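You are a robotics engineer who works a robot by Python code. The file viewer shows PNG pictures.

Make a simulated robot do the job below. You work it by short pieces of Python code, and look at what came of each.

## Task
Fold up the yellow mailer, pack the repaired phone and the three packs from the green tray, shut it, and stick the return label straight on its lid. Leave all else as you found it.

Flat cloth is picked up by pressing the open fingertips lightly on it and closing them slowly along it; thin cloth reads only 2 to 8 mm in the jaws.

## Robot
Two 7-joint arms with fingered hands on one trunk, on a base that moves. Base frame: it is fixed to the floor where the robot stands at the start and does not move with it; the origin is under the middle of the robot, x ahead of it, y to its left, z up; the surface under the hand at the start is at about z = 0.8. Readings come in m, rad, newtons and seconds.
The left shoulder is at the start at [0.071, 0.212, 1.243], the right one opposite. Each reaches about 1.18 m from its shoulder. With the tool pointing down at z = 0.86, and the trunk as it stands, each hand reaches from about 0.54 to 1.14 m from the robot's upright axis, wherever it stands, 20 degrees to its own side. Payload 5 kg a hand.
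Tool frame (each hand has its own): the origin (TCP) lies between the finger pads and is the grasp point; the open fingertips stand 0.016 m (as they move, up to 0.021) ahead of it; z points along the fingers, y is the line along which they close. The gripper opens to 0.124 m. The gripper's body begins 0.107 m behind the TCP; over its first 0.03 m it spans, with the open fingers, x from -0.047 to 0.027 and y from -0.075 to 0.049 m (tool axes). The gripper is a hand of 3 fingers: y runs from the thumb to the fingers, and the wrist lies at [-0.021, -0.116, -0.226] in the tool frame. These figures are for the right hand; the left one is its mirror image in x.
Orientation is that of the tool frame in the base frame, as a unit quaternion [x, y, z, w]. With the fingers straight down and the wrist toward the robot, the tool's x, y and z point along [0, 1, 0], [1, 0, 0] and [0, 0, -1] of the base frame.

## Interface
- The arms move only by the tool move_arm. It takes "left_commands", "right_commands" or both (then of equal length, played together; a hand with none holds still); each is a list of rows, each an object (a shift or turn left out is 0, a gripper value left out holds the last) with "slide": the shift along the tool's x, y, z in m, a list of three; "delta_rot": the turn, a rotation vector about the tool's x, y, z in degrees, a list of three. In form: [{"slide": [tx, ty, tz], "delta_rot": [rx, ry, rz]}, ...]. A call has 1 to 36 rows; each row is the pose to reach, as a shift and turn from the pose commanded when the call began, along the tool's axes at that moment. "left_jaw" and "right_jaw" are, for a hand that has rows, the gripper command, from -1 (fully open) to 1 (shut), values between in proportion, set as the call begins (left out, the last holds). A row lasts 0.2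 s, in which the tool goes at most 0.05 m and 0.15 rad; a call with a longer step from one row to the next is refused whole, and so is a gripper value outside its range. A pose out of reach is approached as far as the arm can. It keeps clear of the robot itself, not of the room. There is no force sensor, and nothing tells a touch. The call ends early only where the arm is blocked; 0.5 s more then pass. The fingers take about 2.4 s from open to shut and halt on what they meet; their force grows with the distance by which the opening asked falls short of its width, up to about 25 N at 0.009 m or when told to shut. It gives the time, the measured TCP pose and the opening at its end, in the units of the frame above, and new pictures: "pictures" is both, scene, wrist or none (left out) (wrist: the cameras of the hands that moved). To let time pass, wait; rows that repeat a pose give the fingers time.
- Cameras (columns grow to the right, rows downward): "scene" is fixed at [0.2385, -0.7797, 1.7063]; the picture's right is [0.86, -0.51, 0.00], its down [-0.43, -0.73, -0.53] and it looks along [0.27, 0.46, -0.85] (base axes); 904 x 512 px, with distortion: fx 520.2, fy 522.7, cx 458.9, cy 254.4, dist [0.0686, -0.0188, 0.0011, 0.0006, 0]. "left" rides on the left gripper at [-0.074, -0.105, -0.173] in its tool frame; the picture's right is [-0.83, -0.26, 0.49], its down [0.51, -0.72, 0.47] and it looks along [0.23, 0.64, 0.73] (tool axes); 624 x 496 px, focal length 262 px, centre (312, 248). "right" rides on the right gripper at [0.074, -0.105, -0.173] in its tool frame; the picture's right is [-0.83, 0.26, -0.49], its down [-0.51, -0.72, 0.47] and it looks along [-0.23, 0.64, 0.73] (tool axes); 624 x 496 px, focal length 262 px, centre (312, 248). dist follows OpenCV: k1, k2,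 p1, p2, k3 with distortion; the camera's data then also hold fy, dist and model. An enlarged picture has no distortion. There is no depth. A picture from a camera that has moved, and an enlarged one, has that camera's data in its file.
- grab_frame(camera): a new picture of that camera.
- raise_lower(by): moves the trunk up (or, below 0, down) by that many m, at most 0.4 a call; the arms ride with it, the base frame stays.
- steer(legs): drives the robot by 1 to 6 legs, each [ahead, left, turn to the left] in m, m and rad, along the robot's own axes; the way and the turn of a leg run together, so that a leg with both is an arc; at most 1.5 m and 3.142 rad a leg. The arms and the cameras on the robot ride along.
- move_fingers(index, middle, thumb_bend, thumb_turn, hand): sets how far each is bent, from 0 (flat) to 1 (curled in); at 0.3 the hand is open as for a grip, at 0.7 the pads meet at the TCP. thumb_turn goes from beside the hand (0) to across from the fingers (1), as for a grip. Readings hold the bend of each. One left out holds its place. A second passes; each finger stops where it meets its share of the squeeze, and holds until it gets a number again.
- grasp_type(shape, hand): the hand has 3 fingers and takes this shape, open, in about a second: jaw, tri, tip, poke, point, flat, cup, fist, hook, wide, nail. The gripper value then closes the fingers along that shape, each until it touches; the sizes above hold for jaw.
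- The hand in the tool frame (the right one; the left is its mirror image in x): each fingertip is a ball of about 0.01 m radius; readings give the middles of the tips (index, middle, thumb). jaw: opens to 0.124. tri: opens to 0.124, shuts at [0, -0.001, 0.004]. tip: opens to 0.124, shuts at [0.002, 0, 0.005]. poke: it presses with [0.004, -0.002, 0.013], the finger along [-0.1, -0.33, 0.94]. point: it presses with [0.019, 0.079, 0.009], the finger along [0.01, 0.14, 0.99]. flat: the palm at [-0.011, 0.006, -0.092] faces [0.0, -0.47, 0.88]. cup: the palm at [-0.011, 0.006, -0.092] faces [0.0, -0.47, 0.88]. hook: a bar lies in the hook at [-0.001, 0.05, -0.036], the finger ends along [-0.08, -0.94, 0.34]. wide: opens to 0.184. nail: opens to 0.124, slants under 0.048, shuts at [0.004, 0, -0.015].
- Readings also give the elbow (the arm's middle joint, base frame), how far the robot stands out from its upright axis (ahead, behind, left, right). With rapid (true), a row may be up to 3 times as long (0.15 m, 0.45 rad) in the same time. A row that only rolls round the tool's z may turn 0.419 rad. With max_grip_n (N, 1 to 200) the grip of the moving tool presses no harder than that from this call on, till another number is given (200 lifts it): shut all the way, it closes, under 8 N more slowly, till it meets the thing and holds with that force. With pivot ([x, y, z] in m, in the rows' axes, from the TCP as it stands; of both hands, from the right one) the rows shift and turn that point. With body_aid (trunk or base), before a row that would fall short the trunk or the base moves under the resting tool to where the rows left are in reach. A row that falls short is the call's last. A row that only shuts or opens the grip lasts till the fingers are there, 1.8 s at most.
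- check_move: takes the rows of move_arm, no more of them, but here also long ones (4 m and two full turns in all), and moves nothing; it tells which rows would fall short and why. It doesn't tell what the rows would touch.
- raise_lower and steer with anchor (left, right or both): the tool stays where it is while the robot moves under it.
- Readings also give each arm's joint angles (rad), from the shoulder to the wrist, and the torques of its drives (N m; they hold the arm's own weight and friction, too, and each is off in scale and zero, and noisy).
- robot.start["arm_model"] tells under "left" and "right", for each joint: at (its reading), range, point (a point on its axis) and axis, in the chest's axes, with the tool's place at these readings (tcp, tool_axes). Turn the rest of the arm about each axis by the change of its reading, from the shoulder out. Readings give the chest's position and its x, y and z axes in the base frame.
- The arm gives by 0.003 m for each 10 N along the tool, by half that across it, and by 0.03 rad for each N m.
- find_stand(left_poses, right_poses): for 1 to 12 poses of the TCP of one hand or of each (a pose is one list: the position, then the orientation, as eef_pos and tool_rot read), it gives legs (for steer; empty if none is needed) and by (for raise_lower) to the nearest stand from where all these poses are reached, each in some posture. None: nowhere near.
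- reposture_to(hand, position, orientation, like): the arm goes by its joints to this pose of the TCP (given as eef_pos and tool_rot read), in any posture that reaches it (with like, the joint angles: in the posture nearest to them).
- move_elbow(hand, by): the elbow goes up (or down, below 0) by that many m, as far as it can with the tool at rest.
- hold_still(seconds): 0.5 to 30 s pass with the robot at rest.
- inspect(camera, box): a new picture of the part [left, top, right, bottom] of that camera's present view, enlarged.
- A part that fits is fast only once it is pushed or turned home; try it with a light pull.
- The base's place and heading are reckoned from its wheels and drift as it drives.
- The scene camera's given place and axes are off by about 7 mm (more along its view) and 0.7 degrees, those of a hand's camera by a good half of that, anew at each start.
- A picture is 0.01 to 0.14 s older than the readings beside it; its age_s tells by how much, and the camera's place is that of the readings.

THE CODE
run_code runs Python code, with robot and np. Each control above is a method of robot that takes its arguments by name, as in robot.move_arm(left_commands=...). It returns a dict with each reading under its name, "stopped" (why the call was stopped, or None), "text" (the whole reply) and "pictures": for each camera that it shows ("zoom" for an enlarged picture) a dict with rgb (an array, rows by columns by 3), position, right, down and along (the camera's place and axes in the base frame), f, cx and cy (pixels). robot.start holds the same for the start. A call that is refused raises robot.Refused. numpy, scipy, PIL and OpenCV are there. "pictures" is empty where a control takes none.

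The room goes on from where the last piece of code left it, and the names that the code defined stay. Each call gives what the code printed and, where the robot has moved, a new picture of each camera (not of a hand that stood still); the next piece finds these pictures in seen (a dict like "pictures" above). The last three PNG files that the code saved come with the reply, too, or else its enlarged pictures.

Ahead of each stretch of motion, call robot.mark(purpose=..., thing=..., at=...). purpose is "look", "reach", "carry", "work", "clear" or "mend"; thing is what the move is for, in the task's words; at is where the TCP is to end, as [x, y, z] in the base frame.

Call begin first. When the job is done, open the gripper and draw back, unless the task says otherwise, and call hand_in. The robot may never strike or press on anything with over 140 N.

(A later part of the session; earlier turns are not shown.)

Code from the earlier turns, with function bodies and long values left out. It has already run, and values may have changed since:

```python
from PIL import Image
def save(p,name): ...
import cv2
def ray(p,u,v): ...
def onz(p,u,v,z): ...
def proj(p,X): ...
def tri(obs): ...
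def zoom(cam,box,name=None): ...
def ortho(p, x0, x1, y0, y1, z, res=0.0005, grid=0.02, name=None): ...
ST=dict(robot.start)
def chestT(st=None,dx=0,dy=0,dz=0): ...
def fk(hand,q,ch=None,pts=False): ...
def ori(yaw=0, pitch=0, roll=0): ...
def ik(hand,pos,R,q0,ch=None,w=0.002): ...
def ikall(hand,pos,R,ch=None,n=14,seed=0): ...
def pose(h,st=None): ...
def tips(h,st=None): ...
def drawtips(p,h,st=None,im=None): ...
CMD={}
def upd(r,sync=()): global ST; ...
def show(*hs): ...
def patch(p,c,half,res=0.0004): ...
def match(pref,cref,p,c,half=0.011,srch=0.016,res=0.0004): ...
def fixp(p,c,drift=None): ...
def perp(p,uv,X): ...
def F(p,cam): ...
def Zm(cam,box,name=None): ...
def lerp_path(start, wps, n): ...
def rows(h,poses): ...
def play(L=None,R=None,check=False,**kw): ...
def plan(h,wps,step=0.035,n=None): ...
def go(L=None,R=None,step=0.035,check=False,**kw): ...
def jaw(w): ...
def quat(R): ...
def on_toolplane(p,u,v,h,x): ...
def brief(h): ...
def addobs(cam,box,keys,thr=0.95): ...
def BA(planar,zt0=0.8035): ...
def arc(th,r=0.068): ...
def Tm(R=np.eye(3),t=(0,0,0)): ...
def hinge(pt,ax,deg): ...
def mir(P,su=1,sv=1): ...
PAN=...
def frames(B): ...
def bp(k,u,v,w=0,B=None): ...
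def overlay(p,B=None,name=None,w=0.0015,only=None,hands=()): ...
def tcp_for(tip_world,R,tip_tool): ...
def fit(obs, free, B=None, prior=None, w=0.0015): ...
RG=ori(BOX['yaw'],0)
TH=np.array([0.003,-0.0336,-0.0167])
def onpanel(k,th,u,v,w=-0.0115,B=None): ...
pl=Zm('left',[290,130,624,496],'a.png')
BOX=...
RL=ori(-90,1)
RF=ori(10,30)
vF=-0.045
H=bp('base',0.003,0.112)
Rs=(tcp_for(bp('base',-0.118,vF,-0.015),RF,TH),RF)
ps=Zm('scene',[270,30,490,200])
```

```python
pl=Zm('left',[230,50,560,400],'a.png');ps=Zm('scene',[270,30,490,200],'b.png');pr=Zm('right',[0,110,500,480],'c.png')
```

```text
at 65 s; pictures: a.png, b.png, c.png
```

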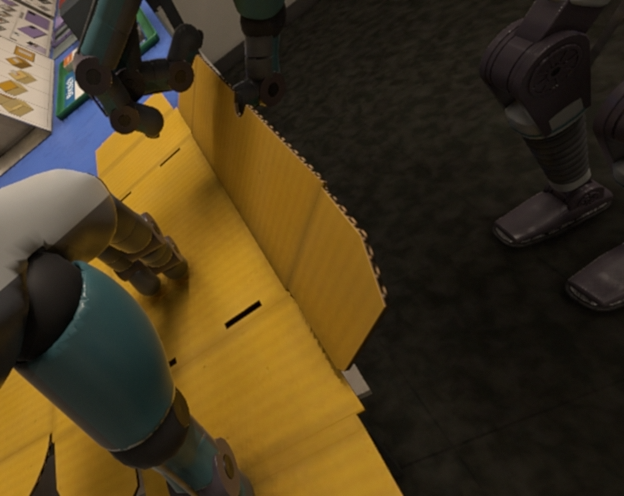

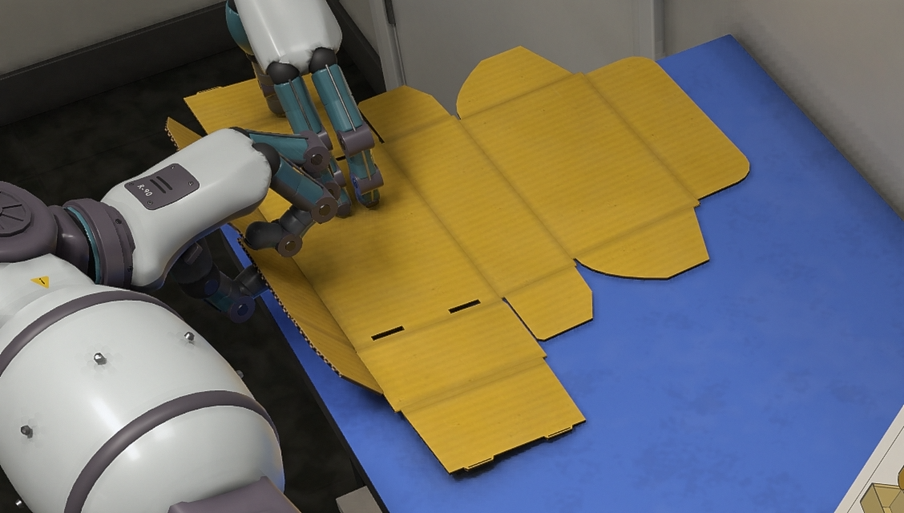

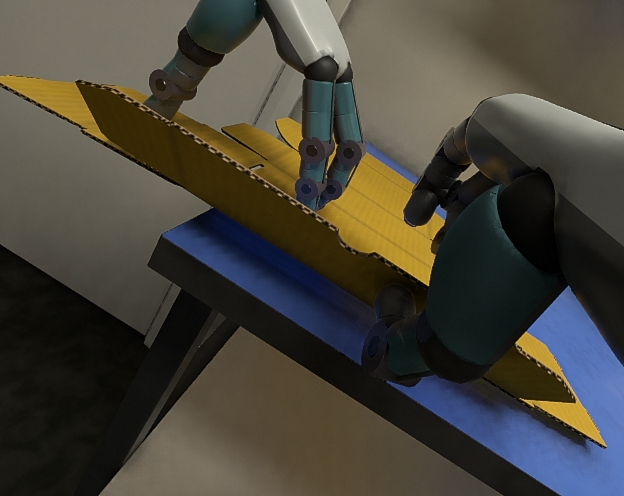

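```python
B2=fit([(ps,'iR',-0.0555,-0.2485,449,471),(ps,'iR',0.0555,-0.2485,585,420),(ps,'base',-0.0325,-0.1012,388,332),(ps,'base',0.0325,-0.1012,464,306),(ps,'dR',0.2215,-0.156,709,259),(ps,'dL',0.2215,0.156,520,46),
(pl,'base',-0.0325,0.1012,243,314),(pl,'eFL',-0.112,0.162,384,303),(pl,'eFL',-0.068,0.162,346,369),(pl,'base',-0.0325,-0.1012,170,157),(pr,'eFL',-0.112,0.162,79,81,0),(pr,'F',-0.1295,0.01,338,229,0),(ps,'eFL',-0.112,0.162,169,118),(ps,'eBR',0.112,-0.162,593,317)],['x','y','yaw','z','rx','ry','F','B'])
overlay(pl,B2,'a.png');overlay(pr,B2,'c.png');
```

```text
{'x': 0.5011, 'y': 0.1904, 'yaw': 1.6587, 'z': 0.806, 'rx': -0.411, 'ry': 5.9056, 'F': 50.7311, 'B': 6.2378} res mm [0.3 0.7 1.2 0.4 0.7 1.4 0.8 2.2 2.1 1.8 1.7 1.4 1.5 0.7]
at 65 s; pictures: a.png, c.png
```

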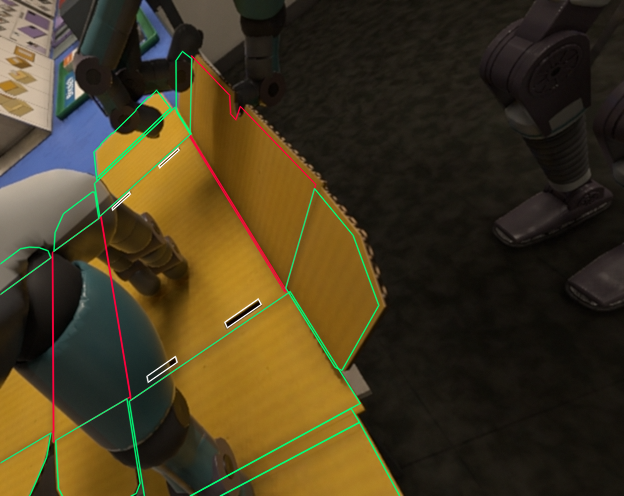

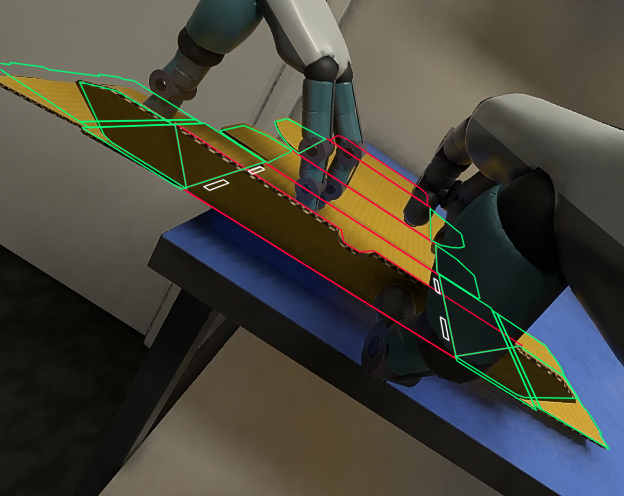

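```python
robot.mark(purpose='work',thing='yellow mailer front wall',at=[0.48,0.16,0.86])
BOX.update(x=0.502,y=0.1904,yaw=2.0)
vF=-0.038;RF=ori(5,30)
Lp=CMD['left'][0].copy()
Rr=[(tcp_for(onpanel('F',t,-0.119,vF),RF,TH),RF) for t in(66,72,80,88,95)]
r=play(L=[(Lp-[0,0,d],RL) for d in(0.003,0.005,0.006,0.006,0.006)],R=Rr);brief('right');brief('left')
BOX['F']=95
ps=Zm('scene',[270,30,490,200]);overlay(ps,name='b.png');pl=Zm('left',[230,50,560,400]);overlay(pl,name='a.png');
```

```text
r pos [0.4727 0.1512 0.8631] err [-0.3  0.9  0.5] rerr [ 0.3 -0.1 -0.1] tips [[3.6, 31.6, -15.0], [-12.7, -5.0, -57.5], [2.0, -32.0, -16.4]] tq [35.17, -3.28, 17.55, 9.35, -2.73, 0.21, 0.32] chest z 1.2521
l pos [0.505  0.3029 0.814 ] err [ 3.2 -3.6  9.5] rerr [-2.1 -0.8  0.6] tips [[-9.4, 70.6, 4.1], [16.1, 71.3, 5.3], [0.5, -73.6, 1.5]] tq [23.87, 8.28, 7.69, 2.21, -1.25, -1.85, -0.33] chest z 1.2521
at 67 s; pictures: scene, right, left, b.png, a.png
```

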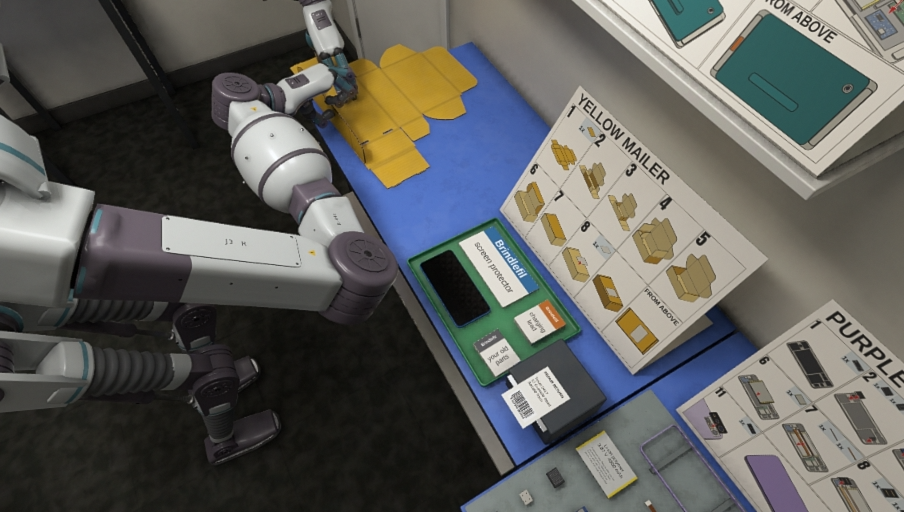

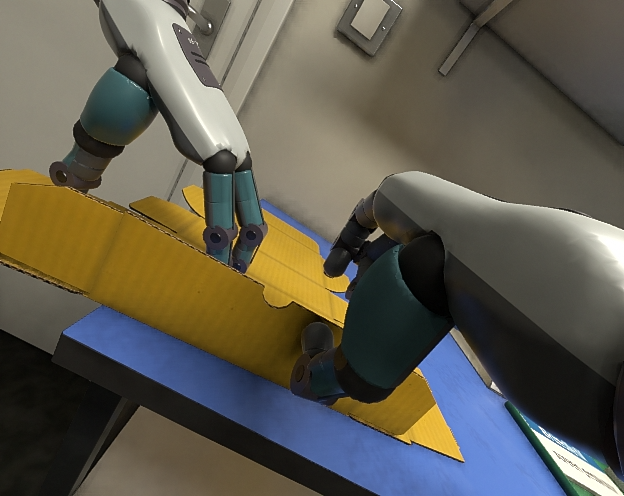

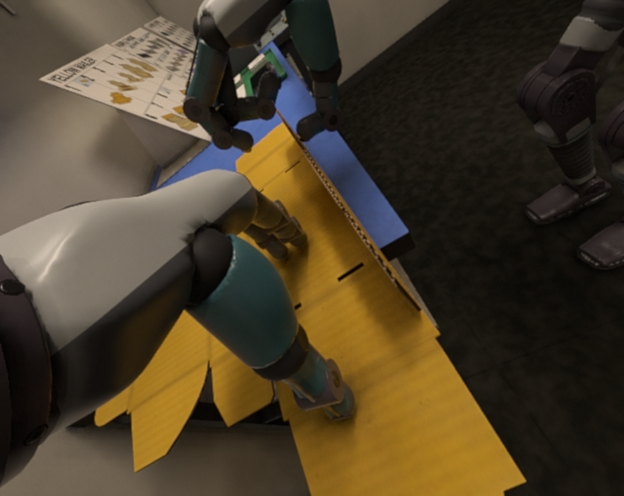

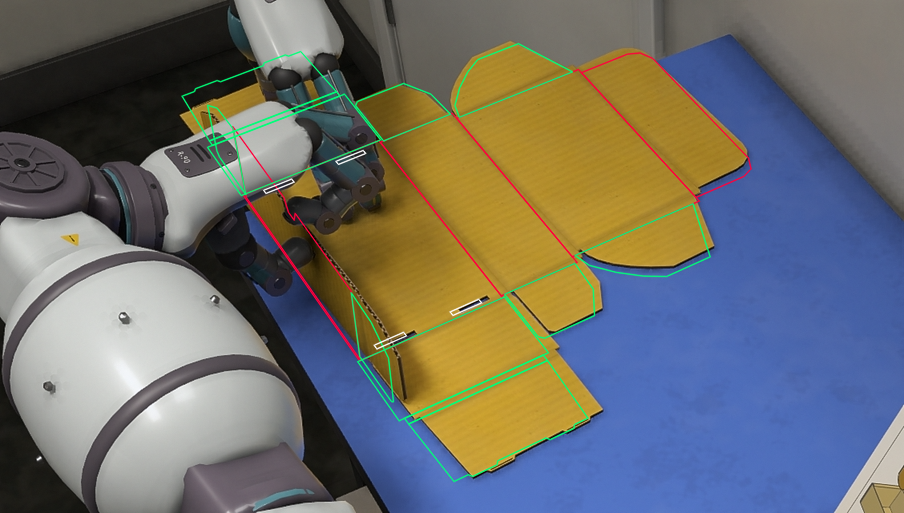

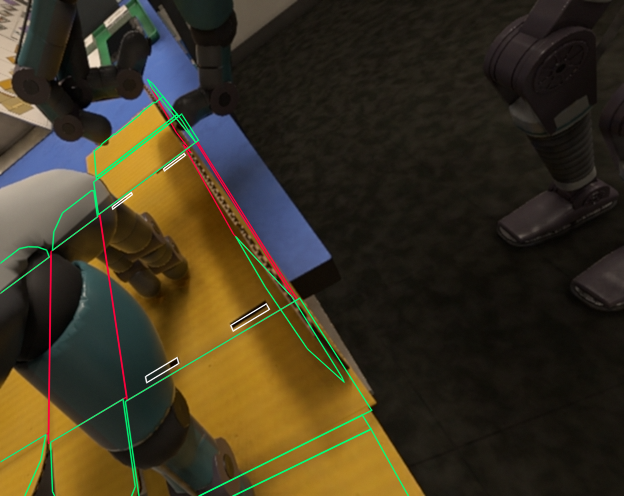

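```python
BOX.update(x=0.5055,y=0.189,yaw=5.0)
r=play(R=[(tcp_for(onpanel('F',t,-0.119,vF),RF,TH),RF) for t in(98,106,114,120)]);brief('right');brief('left')
BOX['F']=120
pl=Zm('left',[230,50,560,400]);overlay(pl,name='a.png');
r=play(R=[(tcp_for(onpanel('F',t,-0.119,vF),RF,TH),RF) for t in(112,98,84,72)]);brief('right');brief('left')
BOX['F']=90
ps=Zm('scene',[270,30,490,200]);overlay(ps,name='b.png');pl=Zm('left',[230,50,560,400]);overlay(pl,name='c.png');
```

```text
r pos [0.5027 0.1471 0.8623] err [-1.1 -0.6  2.4] rerr [ 0.3 -0.1 -0.1] tips [[3.6, 31.6, -15.0], [-12.7, -5.0, -57.5], [3.1, -33.4, -15.5]] tq [36.05, -2.64, 16.42, 9.11, -2.35, 0.01, 0.37] chest z 1.2524
l pos [0.5051 0.3034 0.8136] err [ 3.3 -3.1  9.1] rerr [-2.  -0.7  0.7] tips [[-9.4, 70.6, 4.1], [16.2, 71.6, 4.5], [0.5, -73.6, 1.5]] tq [24.36, 9.51, 8.29, 2.62, -0.8, -2.08, -0.29] chest z 1.2524
r pos [0.4564 0.1447 0.8552] err [-0.1  1.1 -0.3] rerr [0.2 0.1 0. ] tips [[3.6, 31.6, -15.0], [-12.7, -5.0, -57.5], [3.1, -33.4, -15.5]] tq [33.08, -2.68, 16.28, 9.89, -2.18, 0.28, 0.29] chest z 1.2523
l pos [0.5051 0.3033 0.8146] err [ 3.3 -3.2 10.1] rerr [-2.2 -0.8  0.6] tips [[-9.4, 70.6, 4.1], [16.0, 72.0, 4.9], [0.7, -71.4, 1.6]] tq [21.86, 7.07, 7.38, 3.95, -0.76, -1.19, -0.54] chest z 1.2523
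at 73 s; pictures: scene, right, a.png, b.png, c.png
```

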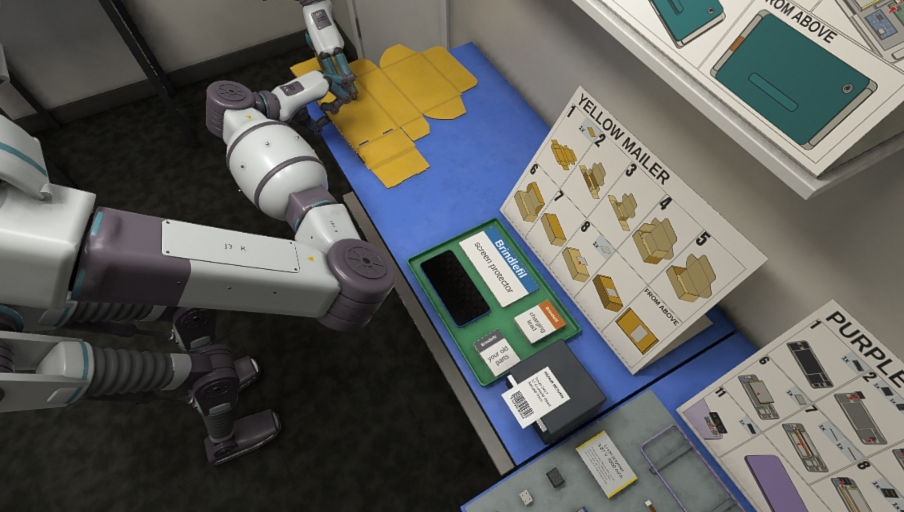

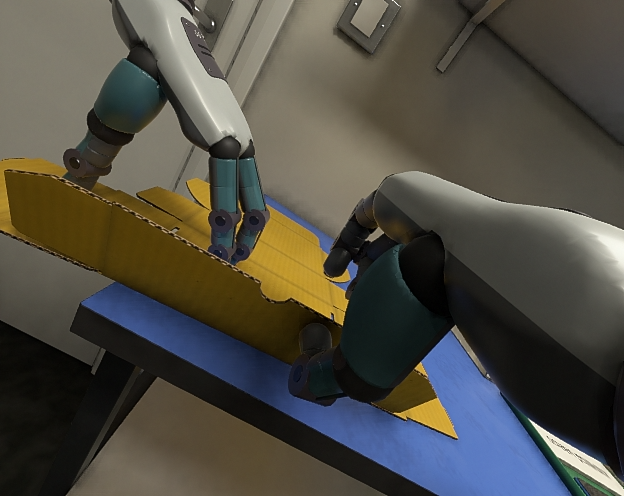

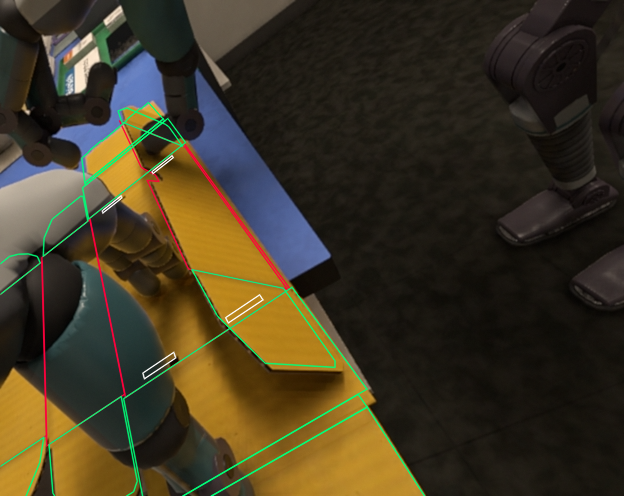

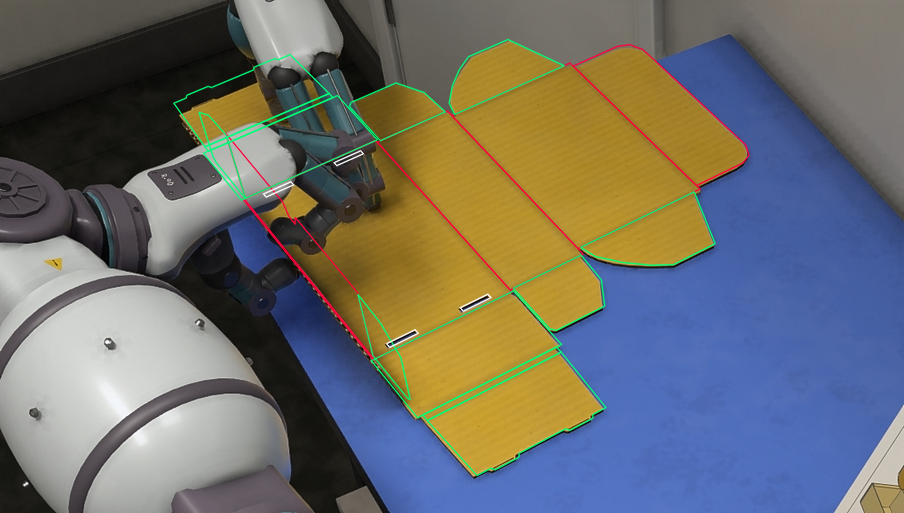

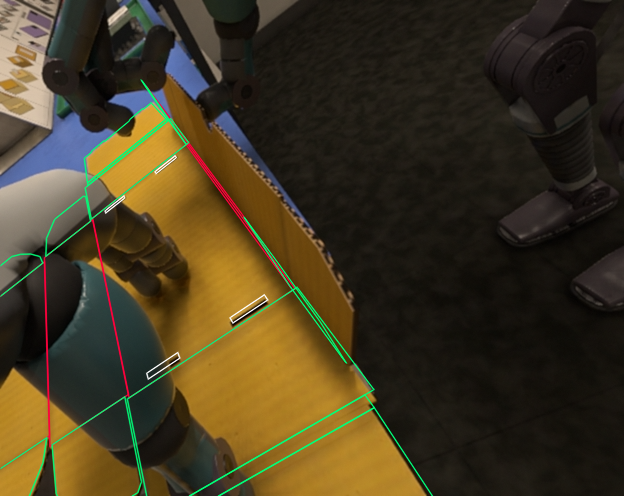

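```python
robot.mark(purpose='clear',thing='yellow mailer front wall',at=tcp_for(onpanel('F',40,-0.119,vF),RF,TH).tolist())
r=play(R=[(tcp_for(onpanel('F',t,-0.119,vF),RF,TH),RF) for t in(64,52,42)]);brief('right');brief('left')
pl=Zm('left',[230,50,560,400],'a.png');pr=Zm('right',[0,110,500,480],'c.png')
for t in(45,55,65):
    B={**BOX,'F':t};print(t,proj(pl,bp('eFL',-0.112,0.162,0.0015,B)),proj(pr,bp('eFL',-0.112,0.162,0,B)),proj(pr,bp('F',-0.1295,0.01,0,B)))
```

```text
r pos [0.435  0.1403 0.8345] err [ 0.1 -1.4  0.2] rerr [0.2 0.1 0. ] tips [[3.6, 31.6, -15.0], [-12.7, -5.0, -57.5], [2.4, -31.4, -17.0]] tq [30.95, -4.89, 15.14, 10.78, -2.02, -0.08, 0.23] chest z 1.2516
l pos [0.5051 0.3031 0.8141] err [ 3.3 -3.4  9.6] rerr [-2.2 -0.8  0.6] tips [[-9.4, 70.6, 4.1], [16.0, 72.0, 4.9], [0.7, -71.4, 1.6]] tq [24.48, 7.08, 7.47, 1.53, -0.9, -1.72, -0.26] chest z 1.2516
45 [[409.4531 285.5308]] [[11.3429 72.8449]] [[331.4597 234.3793]]
55 [[391.5458 288.5622]] [[29.7924 60.6346]] [[341.6586 214.079 ]]
65 [[371.5896 294.612 ]] [[48.3669 51.6554]] [[349.7062 196.7603]]
at 74 s; pictures: scene, right, a.png, c.png
```

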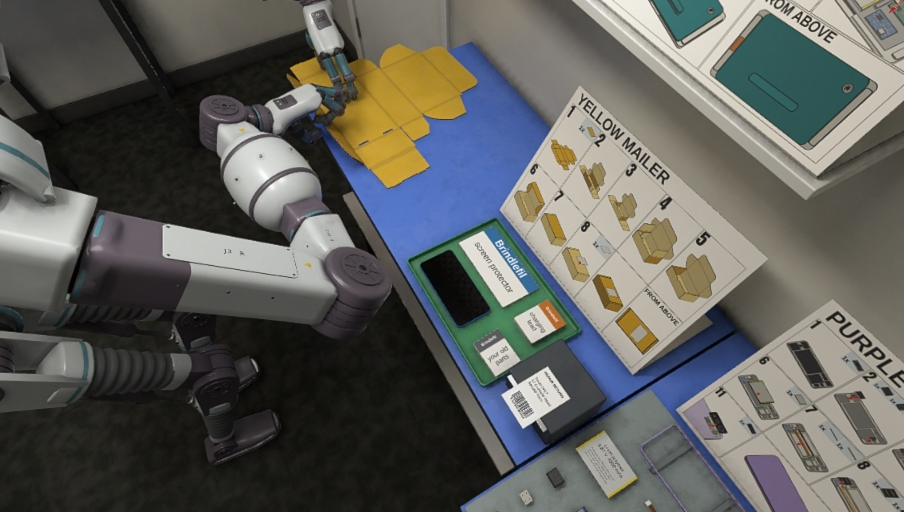

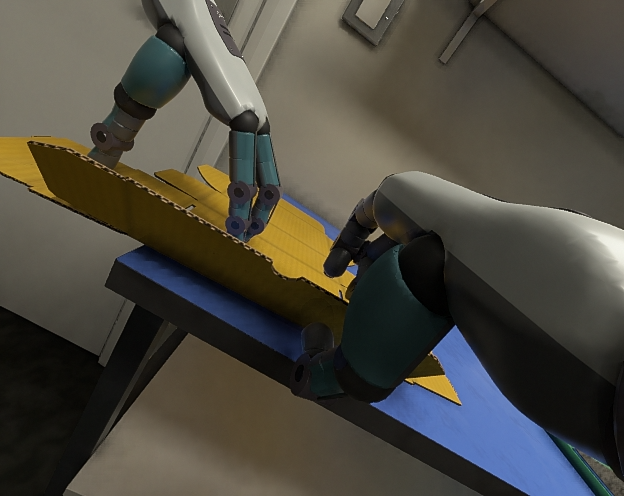

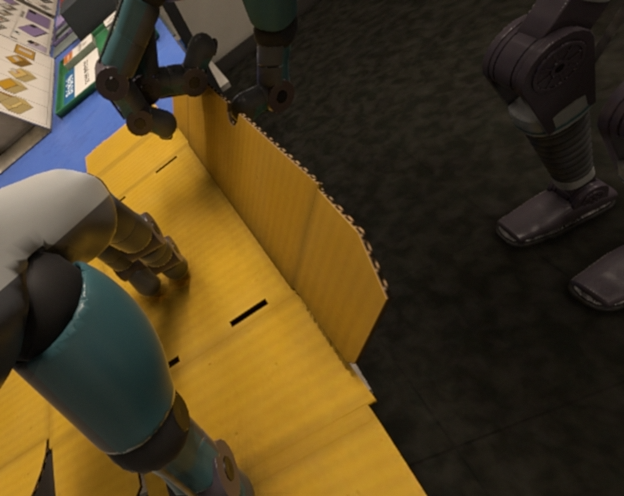

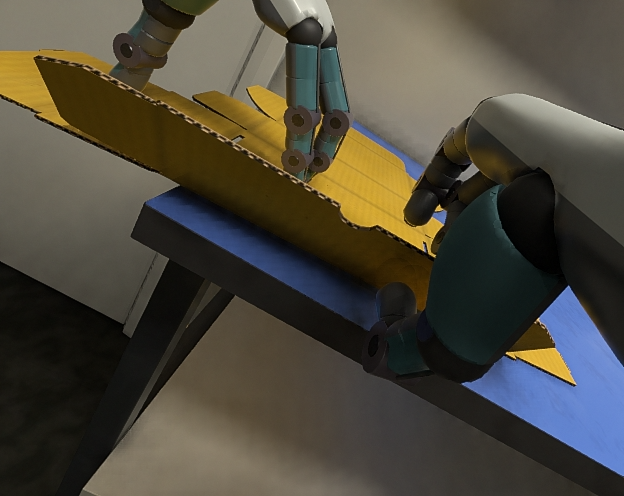

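```python
BOX['F']=57
RL=ori(-85,1)
H=bp('base',0.031,0.112);
robot.mark(purpose='work',thing='yellow mailer front wall',at=tcp_for(onpanel('F',170,-0.119,vF),ori(8,15),TH).tolist())
Lp=CMD['left'][0].copy()
play(L=[(np.r_[Lp[:2],0.818],ori(-89,1)),(np.r_[0.6*Lp[:2]+0.4*H[:2],0.823],ori(-88,1)),(np.r_[H[:2],0.821],RL),(np.r_[H[:2],0.812],RL),(np.r_[H[:2],0.806],RL)]);brief('left')
seq=[(52,30),(64,30),(78,30),(92,30),(106,29),(120,27),(133,24),(145,21),(155,18),(163,16),(170,15)]
r=play(R=[(tcp_for(onpanel('F',t,-0.119,vF),ori(7,p),TH),ori(7,p)) for t,p in seq]);brief('right');brief('left')
BOX['F']=170
ps=Zm('scene',[270,30,490,200]);overlay(ps,name='b.png');pl=Zm('left',[230,50,560,400]);overlay(pl,name='c.png');
```

```text
l pos [0.5278 0.3017 0.814 ] err [ 1.2 -1.6  8. ] rerr [-1.5 -0.6 -0.2] tips [[-9.4, 70.6, 4.1], [14.9, 69.4, 3.8], [0.7, -71.4, 1.6]] tq [26.51, 2.5, 10.7, 3.11, -0.26, 0.97, -0.32] chest z 1.2523
r pos [0.5343 0.1536 0.8303] err [-4.5  1.5 14.4] rerr [0.4 0.  0.2] tips [[3.6, 31.6, -15.0], [-12.7, -5.0, -57.5], [0.8, -29.4, -20.0]] tq [26.49, 4.2, 7.67, -2.7, -0.19, 0.39, 0.25] chest z 1.2539
l pos [0.5281 0.3009 0.8147] err [ 1.5 -2.4  8.7] rerr [-1.4 -0.7  0.7] tips [[-9.4, 70.6, 4.1], [14.4, 73.5, 5.4], [0.7, -71.4, 1.6]] tq [26.85, 5.46, 9.82, 5.13, 0.22, -1.41, -0.35] chest z 1.2539
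at 79 s; pictures: scene, right, left, b.png, c.png
```

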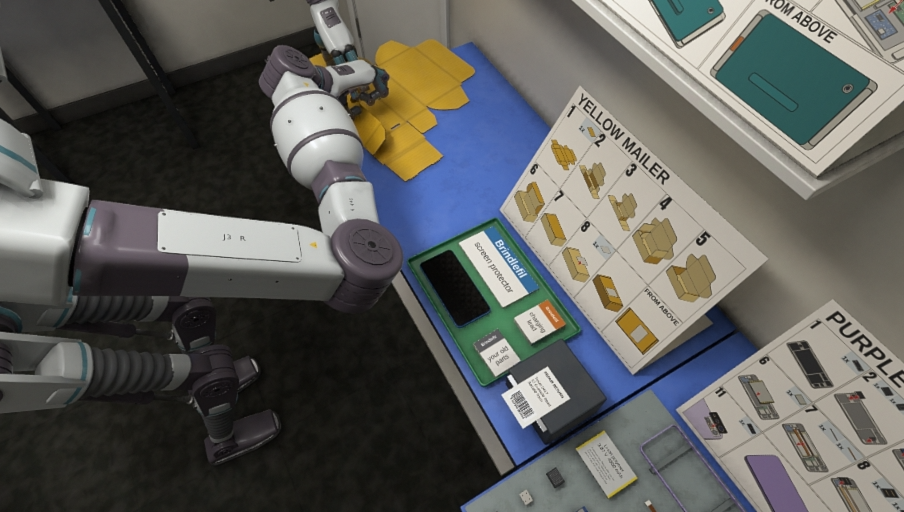

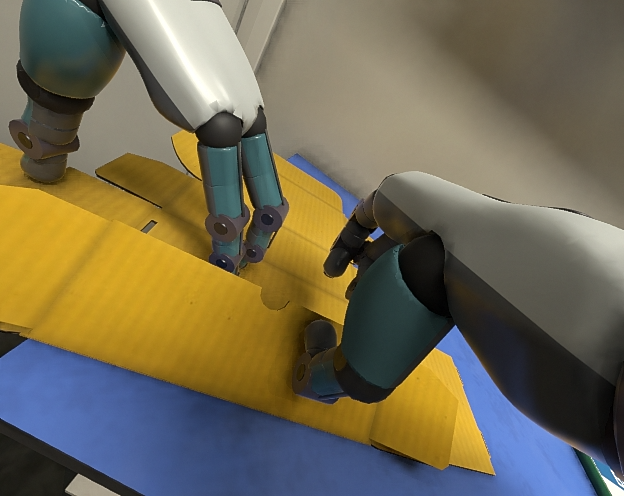

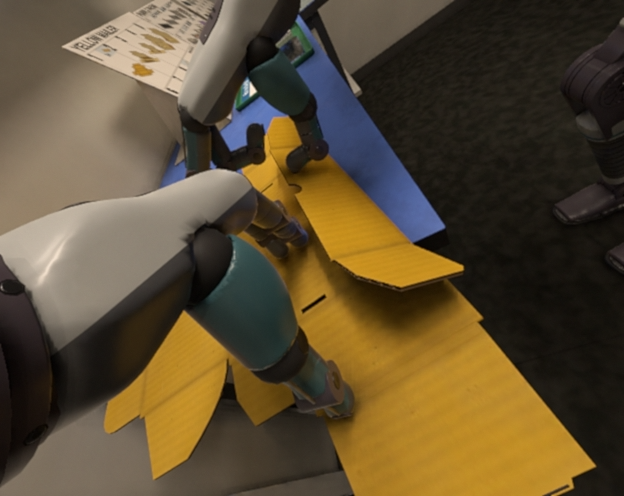

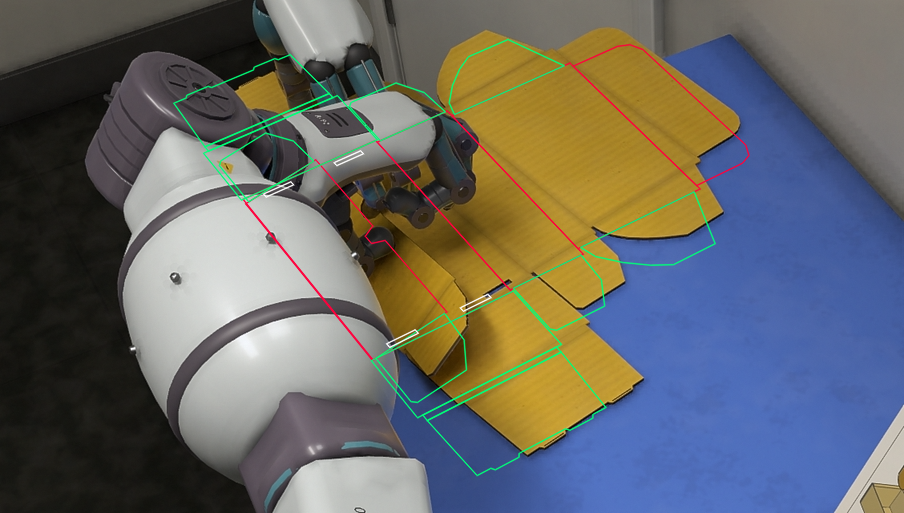

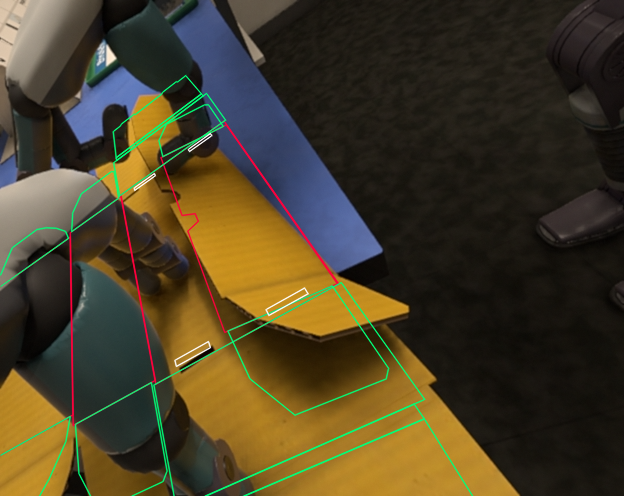

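```python
pl=Zm('left',[270,160,520,360],'a.png');pr=Zm('right',[330,330,530,490],'c.png');ps=Zm('scene',[340,100,460,190],'b.png')
```

```text
at 82 s; pictures: a.png, c.png, b.png
```

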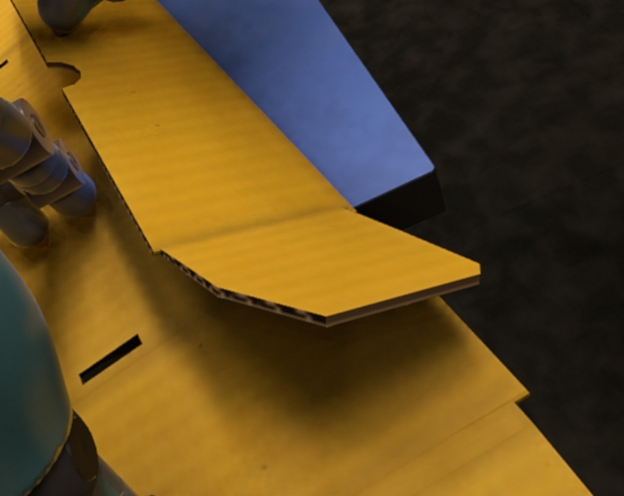

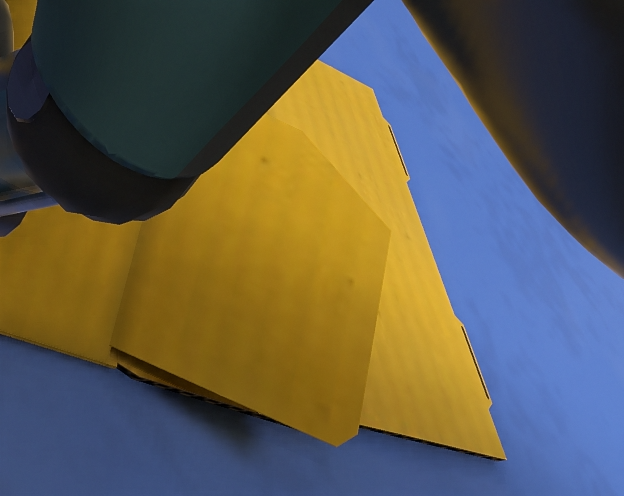

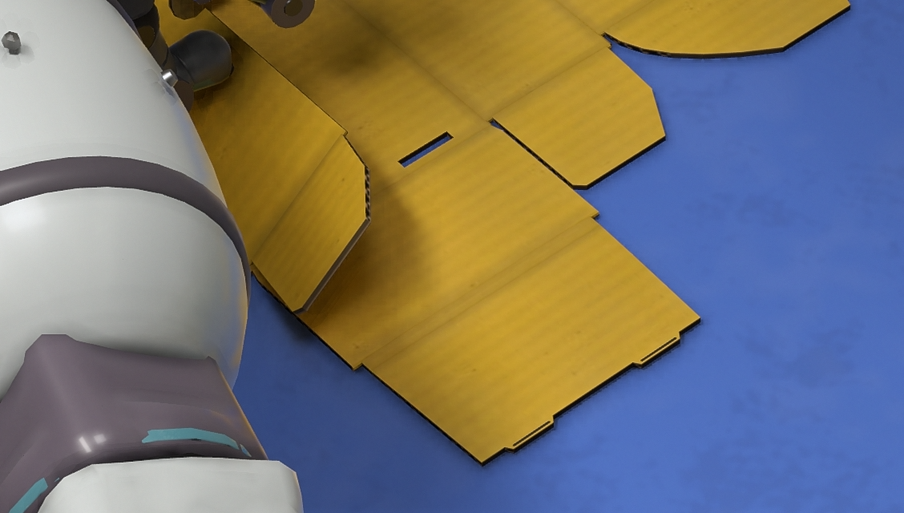

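```python
B2=fit([(ps,'iR',-0.0555,-0.2485,482,461),(ps,'iR',0.0555,-0.2485,701,318),(ps,'base',0.0325,-0.1012,426,149),(ps,'eBR',0.112,-0.162,665,135),(ps,'oR',0.063,-0.1765,599,212),(pl,'base',0.0325,0.1012,110,359),(pl,'oL',-0.063,0.1765,529,394),
(pl,'F',-0.1295,0.105,153,251,-0.0015),(pl,'F',-0.1295,0.01,64,88,-0.0015),(ps,'F',-0.1295,-0.105,347,131,-0.0015),(pl,'eFL',-0.112,0.162,327,317,-0.0015),(pl,'eFL',-0.068,0.162,480,275,-0.0015),(ps,'eFR',-0.112,-0.162,366,217,-0.0015),(pr,'eFR',-0.112,-0.162,390,232,-0.0015)],['x','y','yaw','F','eFL','eFR'],{**BOX,'F':140,'eFL':-25,'eFR':-25})
robot.mark(purpose='clear',thing='yellow mailer front wall',at=tcp_for(onpanel('F',55,-0.119,vF),RF,TH).tolist())
BOX.update({k:B2[k] for k in('x','y','yaw')})
vF=-0.04
seq=[(140,17),(128,20),(114,24),(98,28),(82,30),(68,30),(56,30)]
r=play(R=[(tcp_for(onpanel('F',t,-0.119,vF),ori(8,p),TH),ori(8,p)) for t,p in seq]);brief('right');brief('left')
BOX['F']=70
ps=Zm('scene',[270,30,490,200]);overlay(ps,name='b.png');pl=Zm('left',[230,50,560,400]);overlay(pl,name='c.png');pr=Zm('right',[0,110,500,480]);overlay(pr,name='a.png');
```

```text
{'x': 0.516, 'y': 0.1901, 'yaw': 11.6027, 'F': 146.7452, 'eFL': -21.9784, 'eFR': -23.9736} res mm [0.6 1.2 1.4 0.8 1.4 1.6 3.7 0.9 1.3 1.1 1.4 0.6 0.5 0.5]
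r pos [0.459  0.1325 0.8461] err [-1.5  0.1  0.5] rerr [ 0.3 -0.1  0.2] tips [[3.6, 31.6, -15.0], [-12.7, -5.0, -57.5], [3.0, -34.5, -16.0]] tq [32.23, -3.35, 15.57, 9.67, -1.87, 0.0, 0.24] chest z 1.2534
l pos [0.5282 0.3009 0.8153] err [ 1.6 -2.4  9.3] rerr [-1.7 -0.5 -0.1] tips [[-9.4, 70.6, 4.1], [14.4, 72.2, 5.5], [-0.3, -73.0, 1.4]] tq [28.51, 6.84, 11.56, 1.28, -0.83, 0.14, -0.32] chest z 1.2534
at 85 s; pictures: scene, right, b.png, c.png, a.png
```

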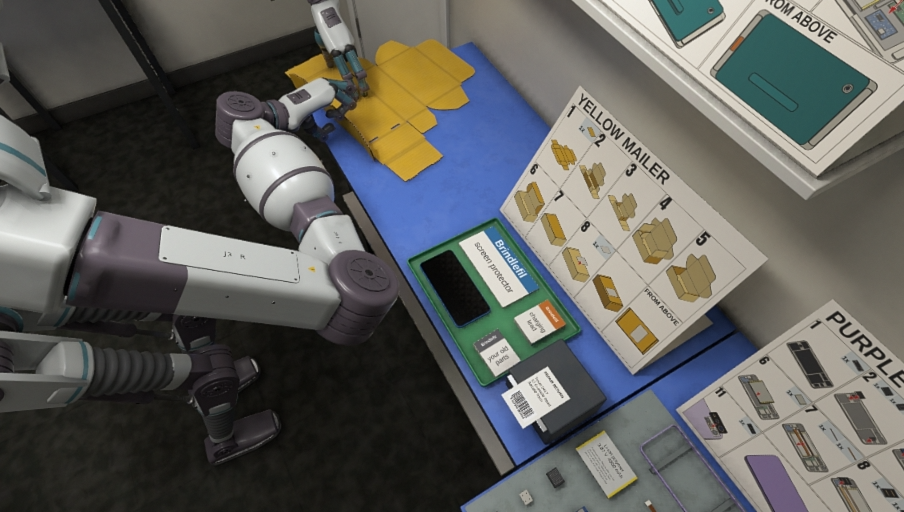

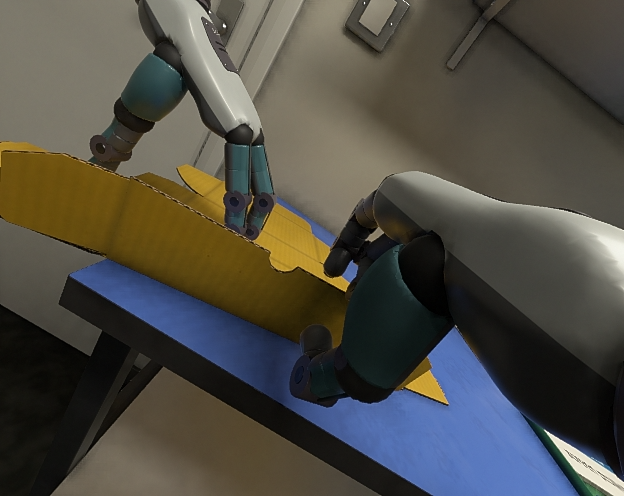

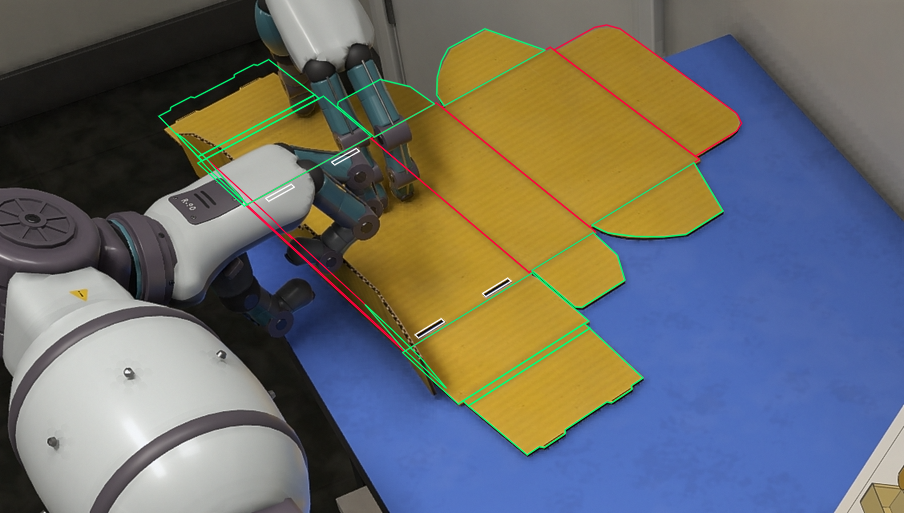

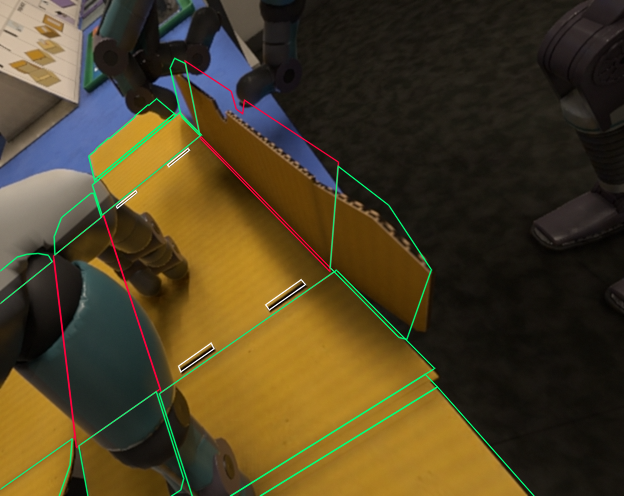

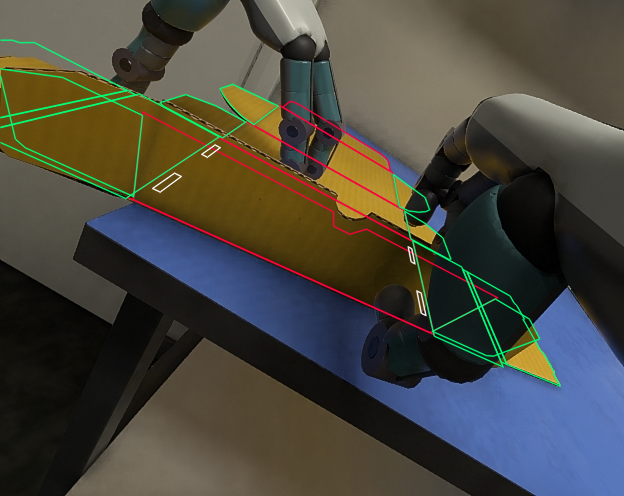

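```python
B2=fit([(ps,'iR',-0.0555,-0.2485,527,454),(ps,'iR',0.0555,-0.2485,643,378),(ps,'dL',0.2215,0.156,486,30),(pl,'base',0.0325,0.1012,196,360),(pl,'base',-0.0325,0.1012,286,296),
(pl,'F',-0.1295,0.01,229,113,0),(pr,'F',-0.1295,0.01,337,191,0),(pr,'F',-0.1295,-0.01,371,214,0),(pl,'F',-0.1295,0.105,336,192,0),(pl,'eFL',-0.112,0.162,431,273,0),(pl,'eFL',-0.068,0.162,427,331,0),(ps,'eFR',-0.068,-0.162,435,394,0),(ps,'eFR',-0.112,-0.162,423,354,0),(ps,'eFL',-0.112,0.162,180,134,0)],['x','y','yaw','F','eFL','eFR'],{**BOX,'F':85,'eFL':-10,'eFR':-10})
overlay(pl,B2,'a.png');overlay(ps,B2,'b.png');
```

```text
{'x': 0.5162, 'y': 0.1911, 'yaw': 11.4141, 'F': 82.1755, 'eFL': -9.4434, 'eFR': -7.5333} res mm [ 1.3  1.3  2.2  1.   0.9  2.9  2.3  2.6 12.3  1.2  1.4  1.6  1.5  3.3]
at 85 s; pictures: a.png, b.png
```

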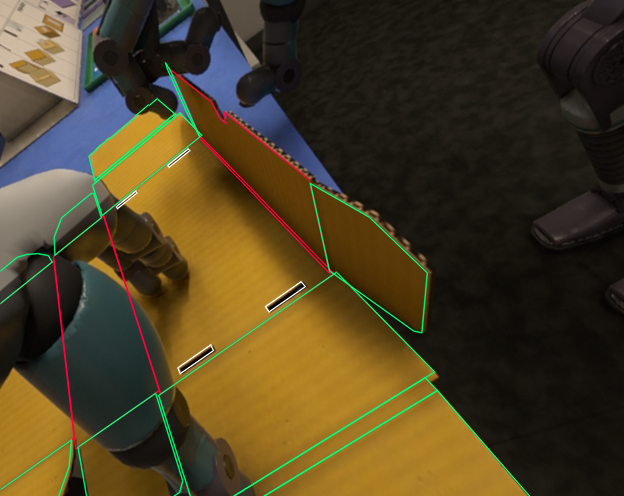

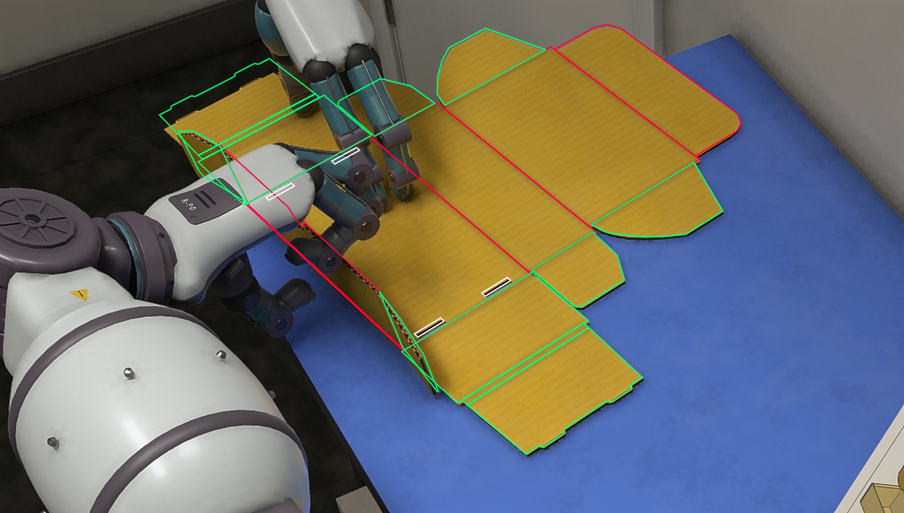

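```python
BOX=dict(B2)
def finger_chain(mcp,tip,L=(0.053,0.031,0.0215),k=0.7):
    d=np.array(tip)-mcp;D=np.hypot(d[1],d[2]);best=None
    for a in np.radians(np.arange(-10,125,1.0)):
        an=np.array([0,-a,-a-k*a]);v=np.array([np.sum(L*np.sin(an)),np.sum(L*np.cos(an))]);e=abs(np.hypot(*v)-D)
        if a>=0 and(best is None or e<best[0]): best=(e,an,v)
    an=best[1]+np.arctan2(d[1],d[2])-np.arctan2(*best[2]);P=[np.array(mcp)];c=np.cumsum(L)/np.sum(L)
    for i in range(3): P.append(np.array([mcp[0]+d[0]*c[i],P[-1][1]+L[i]*np.sin(an[i]),P[-1][2]+L[i]*np.cos(an[i])]))
    P[-1]=np.array(tip);return P
from functools import lru_cache
@lru_cache(None)
def _caps(h,tp):
    tp=np.array(tp).reshape(3,3);s=np.array([1 if h=='right' else -1,1,1]);tp=tp*s;C=[]
    for nm,x,t in(('idx',0.009,tp[0]),('mid',-0.016,tp[1])):
        P=finger_chain(np.array([x,0.039,-0.096]),t)
        C+=[(nm+'1',P[0],P[1],0.012),(nm+'2',P[1],P[2],0.0115),(nm+'3',P[2],P[3],0.0103)]
    cmc=np.array([0.0,-0.042,-0.118]);t=tp[2];d=t-cmc;D=np.linalg.norm(d);e=d/D
    n=np.array([0,-1.,0]) if abs(t[0])<0.02 else np.array([1.,-0.3,-0.3]);n=n-e*(n@e);n/=np.linalg.norm(n)
    L=np.array([0.056,0.041,0.027]);best=None
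    for a in np.radians(np.arange(0,120,1.0)):
        an=np.array([0,-0.25*a,-1.25*a]);v=np.array([np.sum(L*np.sin(an)),np.sum(L*np.cos(an))]);er=abs(np.hypot(*v)-D)
        if best is None or er<best[0]: best=(er,an,v)
    an=best[1]-np.arctan2(*best[2]);P=[cmc]
    for i in range(3): P.append(P[-1]+L[i]*(np.sin(an[i])*n+np.cos(an[i])*e))
    P[-1]=t
    C+=[('th1',P[0],P[0]*0.3+P[1]*0.7,0.019),('th1b',P[0],P[1],0.0155),('th2',P[1],P[2],0.0125),('th3',P[2],P[3],0.0108)]
    for x in(0.010,-0.017): C.append(('palm',np.array([x,0.028,-0.104]),np.array([x-0.008,-0.06,-0.152]),0.021))
    C+=[('wrist',np.array([-0.021,-0.078,-0.175]),np.array([-0.021,-0.116,-0.226]),0.040),('wrist2',np.array([-0.021,-0.135,-0.252]),np.array([-0.021,-0.15,-0.272]),0.058),
        ('cam',np.array([0.077,-0.114,-0.184]),np.array([0.078,-0.118,-0.188]),0.025),('cam',np.array([0.077,-0.114,-0.184]),np.array([0.0,-0.11,-0.22]),0.014)]
    return [(n,a*s,b*s,r) for n,a,b,r in C]
def caps(h,P,R,tp=None):
    tp=ST[h+'_fingertips'] if tp is None else tp
    return [(n,P+R@a,P+R@b,r) for n,a,b,r in _caps(h,tuple(np.round(np.ravel(tp),4)))]
def cpts(C,n=7):
    t=np.linspace(0,1,n)[:,None]
    return np.concatenate([a+(b-a)*t for _,a,b,_ in C]),np.repeat([c[3] for c in C],n),np.repeat([c[0] for c in C],n)
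from matplotlib.path import Path as MPath
def pdist(T,poly,X):
    Q=(X-T[:3,3])@T[:3,:3];P=np.array(poly);A=P;Bv=np.roll(P,-1,0)-P
    t=np.clip(((Q[:,None,:2]-A)*Bv).sum(2)/(Bv**2).sum(1),0,1);d=np.linalg.norm(Q[:,None,:2]-A-t[...,None]*Bv,axis=2).min(1)
    d[MPath(P).contains_points(Q[:,:2])]=0
    return np.hypot(d,Q[:,2])-0.0015
def clear(h,P,R,B=None,tp=None,thr=0.006,other=None):
    X,r,nm=cpts(caps(h,P,R,tp));T=frames(B or BOX);out={}
    def add(k,d):
        for i in np.where(d<thr)[0]:
            key=nm[i]+'~'+k;out[key]=min(out.get(key,99),round(float(d[i])*1000,1))
    for k in PAN: add(k,pdist(T[k],PAN[k][3],X)-r)
    q=np.maximum(np.maximum([0.404,-1.5,0.772]-X,X-[0.887,0.275,0.8005]),0);add('table',np.linalg.norm(q,axis=1)-r)
    add('wall',0.887-X[:,0]-r)
    if other is not None:
        Y,r2,_=cpts(other);add('other',(np.linalg.norm(X[:,None]-Y[None],axis=2)-r2).min(1)-r)
    return {str(k):v for k,v in out.items()}
def drawcaps(p,C,im=None,col=(0,255,255)):
    im=np.ascontiguousarray(p['rgb']).copy() if im is None else im
    for n,a,b,r in C:
        for X in(a,b):
            d=(X-p['position'])@p['along']
            if d>0.04: cv2.circle(im,tuple(int(v) for v in np.round(proj(p,X)[0])),int(p['f']*r/d),col,1,cv2.LINE_AA)
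        if min((a-p['position'])@p['along'],(b-p['position'])@p['along'])>0.04: cv2.line(im,*[tuple(int(v) for v in np.round(q)) for q in proj(p,[a,b])],col,1,cv2.LINE_AA)
    return im
pr=Zm('right',[40,0,400,290]);Image.fromarray(drawcaps(pr,caps('left',*pose('left')))).save('a.png')
pl=Zm('left',[200,0,500,240]);Image.fromarray(drawcaps(pl,caps('right',*pose('right')))).save('b.png')
ps=Zm('scene',[190,0,420,170]);Image.fromarray(drawcaps(ps,caps('right',*pose('right'))+caps('left',*pose('left')))).save('c.png')
```

```text
Traceback (most recent call last):
  File "code50", line 38, in <module>
    from matplotlib.path import Path as MPath
ModuleNotFoundError: No module named 'matplotlib'
at 85 s; pictures: none, as the robot has not moved
```

```python
def inpoly(P,Q):
    A=P[None];B=np.roll(P,-1,0)[None];x=Q[:,0:1];y=Q[:,1:2]
    c=((A[...,1]>y)!=(B[...,1]>y))&(x<(B[...,0]-A[...,0])*(y-A[...,1])/(B[...,1]-A[...,1]+1e-12)+A[...,0])
    return c.sum(1)%2==1
def pdist(T,poly,X):
    Q=(X-T[:3,3])@T[:3,:3];P=np.array(poly);A=P;Bv=np.roll(P,-1,0)-P
    t=np.clip(((Q[:,None,:2]-A)*Bv).sum(2)/(Bv**2).sum(1),0,1);d=np.linalg.norm(Q[:,None,:2]-A-t[...,None]*Bv,axis=2).min(1)
    d[inpoly(P,Q[:,:2])]=0
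    return np.hypot(d,Q[:,2])-0.0015
def boxd(X,lo,hi): return np.linalg.norm(np.maximum(np.maximum(np.array(lo)-X,X-np.array(hi)),0),axis=1)
ENV={'table':([0.404,-1.5,0.772],[0.887,0.275,0.8005]),'wall':([0.887,-2,0],[2,2,3]),'shelf':([0.68,-0.7,1.16],[0.9,0.3,1.4]),'printer':([0.455,-0.672,0.8],[0.59,-0.553,0.875])}
def clear(h,P,R,B=None,tp=None,thr=0.006,other=None):
    X,r,nm=cpts(caps(h,P,R,tp));T=frames(B or BOX);out={}
    def add(k,d):
        for i in np.where(d<thr)[0]:
            key=nm[i]+'~'+k;out[key]=min(out.get(key,99),round(float(d[i])*1000,1))
    for k in PAN: add(k,pdist(T[k],PAN[k][3],X)-r)
    for k,(lo,hi) in ENV.items(): add(k,boxd(X,lo,hi)-r)
    if other is not None:
        Y,r2,_=cpts(other);add('other',(np.linalg.norm(X[:,None]-Y[None],axis=2)-r2).min(1)-r)
    return {str(k):v for k,v in out.items()}
def drawcaps(p,C,im=None,col=(0,255,255)):
    im=np.ascontiguousarray(p['rgb']).copy() if im is None else im
    for n,a,b,r in C:
        for X in(a,b):
            d=(X-p['position'])@p['along']
            if d>0.04: cv2.circle(im,tuple(int(v) for v in np.round(proj(p,X)[0])),int(p['f']*r/d),col,1,cv2.LINE_AA)
        if min((a-p['position'])@p['along'],(b-p['position'])@p['along'])>0.04: cv2.line(im,*[tuple(int(v) for v in np.round(q)) for q in proj(p,[a,b])],col,1,cv2.LINE_AA)
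    return im
pr=Zm('right',[40,0,400,290]);Image.fromarray(drawcaps(pr,caps('left',*pose('left')))).save('a.png')
pl=Zm('left',[200,0,500,240]);Image.fromarray(drawcaps(pl,caps('right',*pose('right')))).save('b.png')
ps=Zm('scene',[190,0,420,170]);Image.fromarray(drawcaps(ps,caps('right',*pose('right'))+caps('left',*pose('left')))).save('c.png')
```

```text
at 88 s; pictures: a.png, b.png, c.png
```

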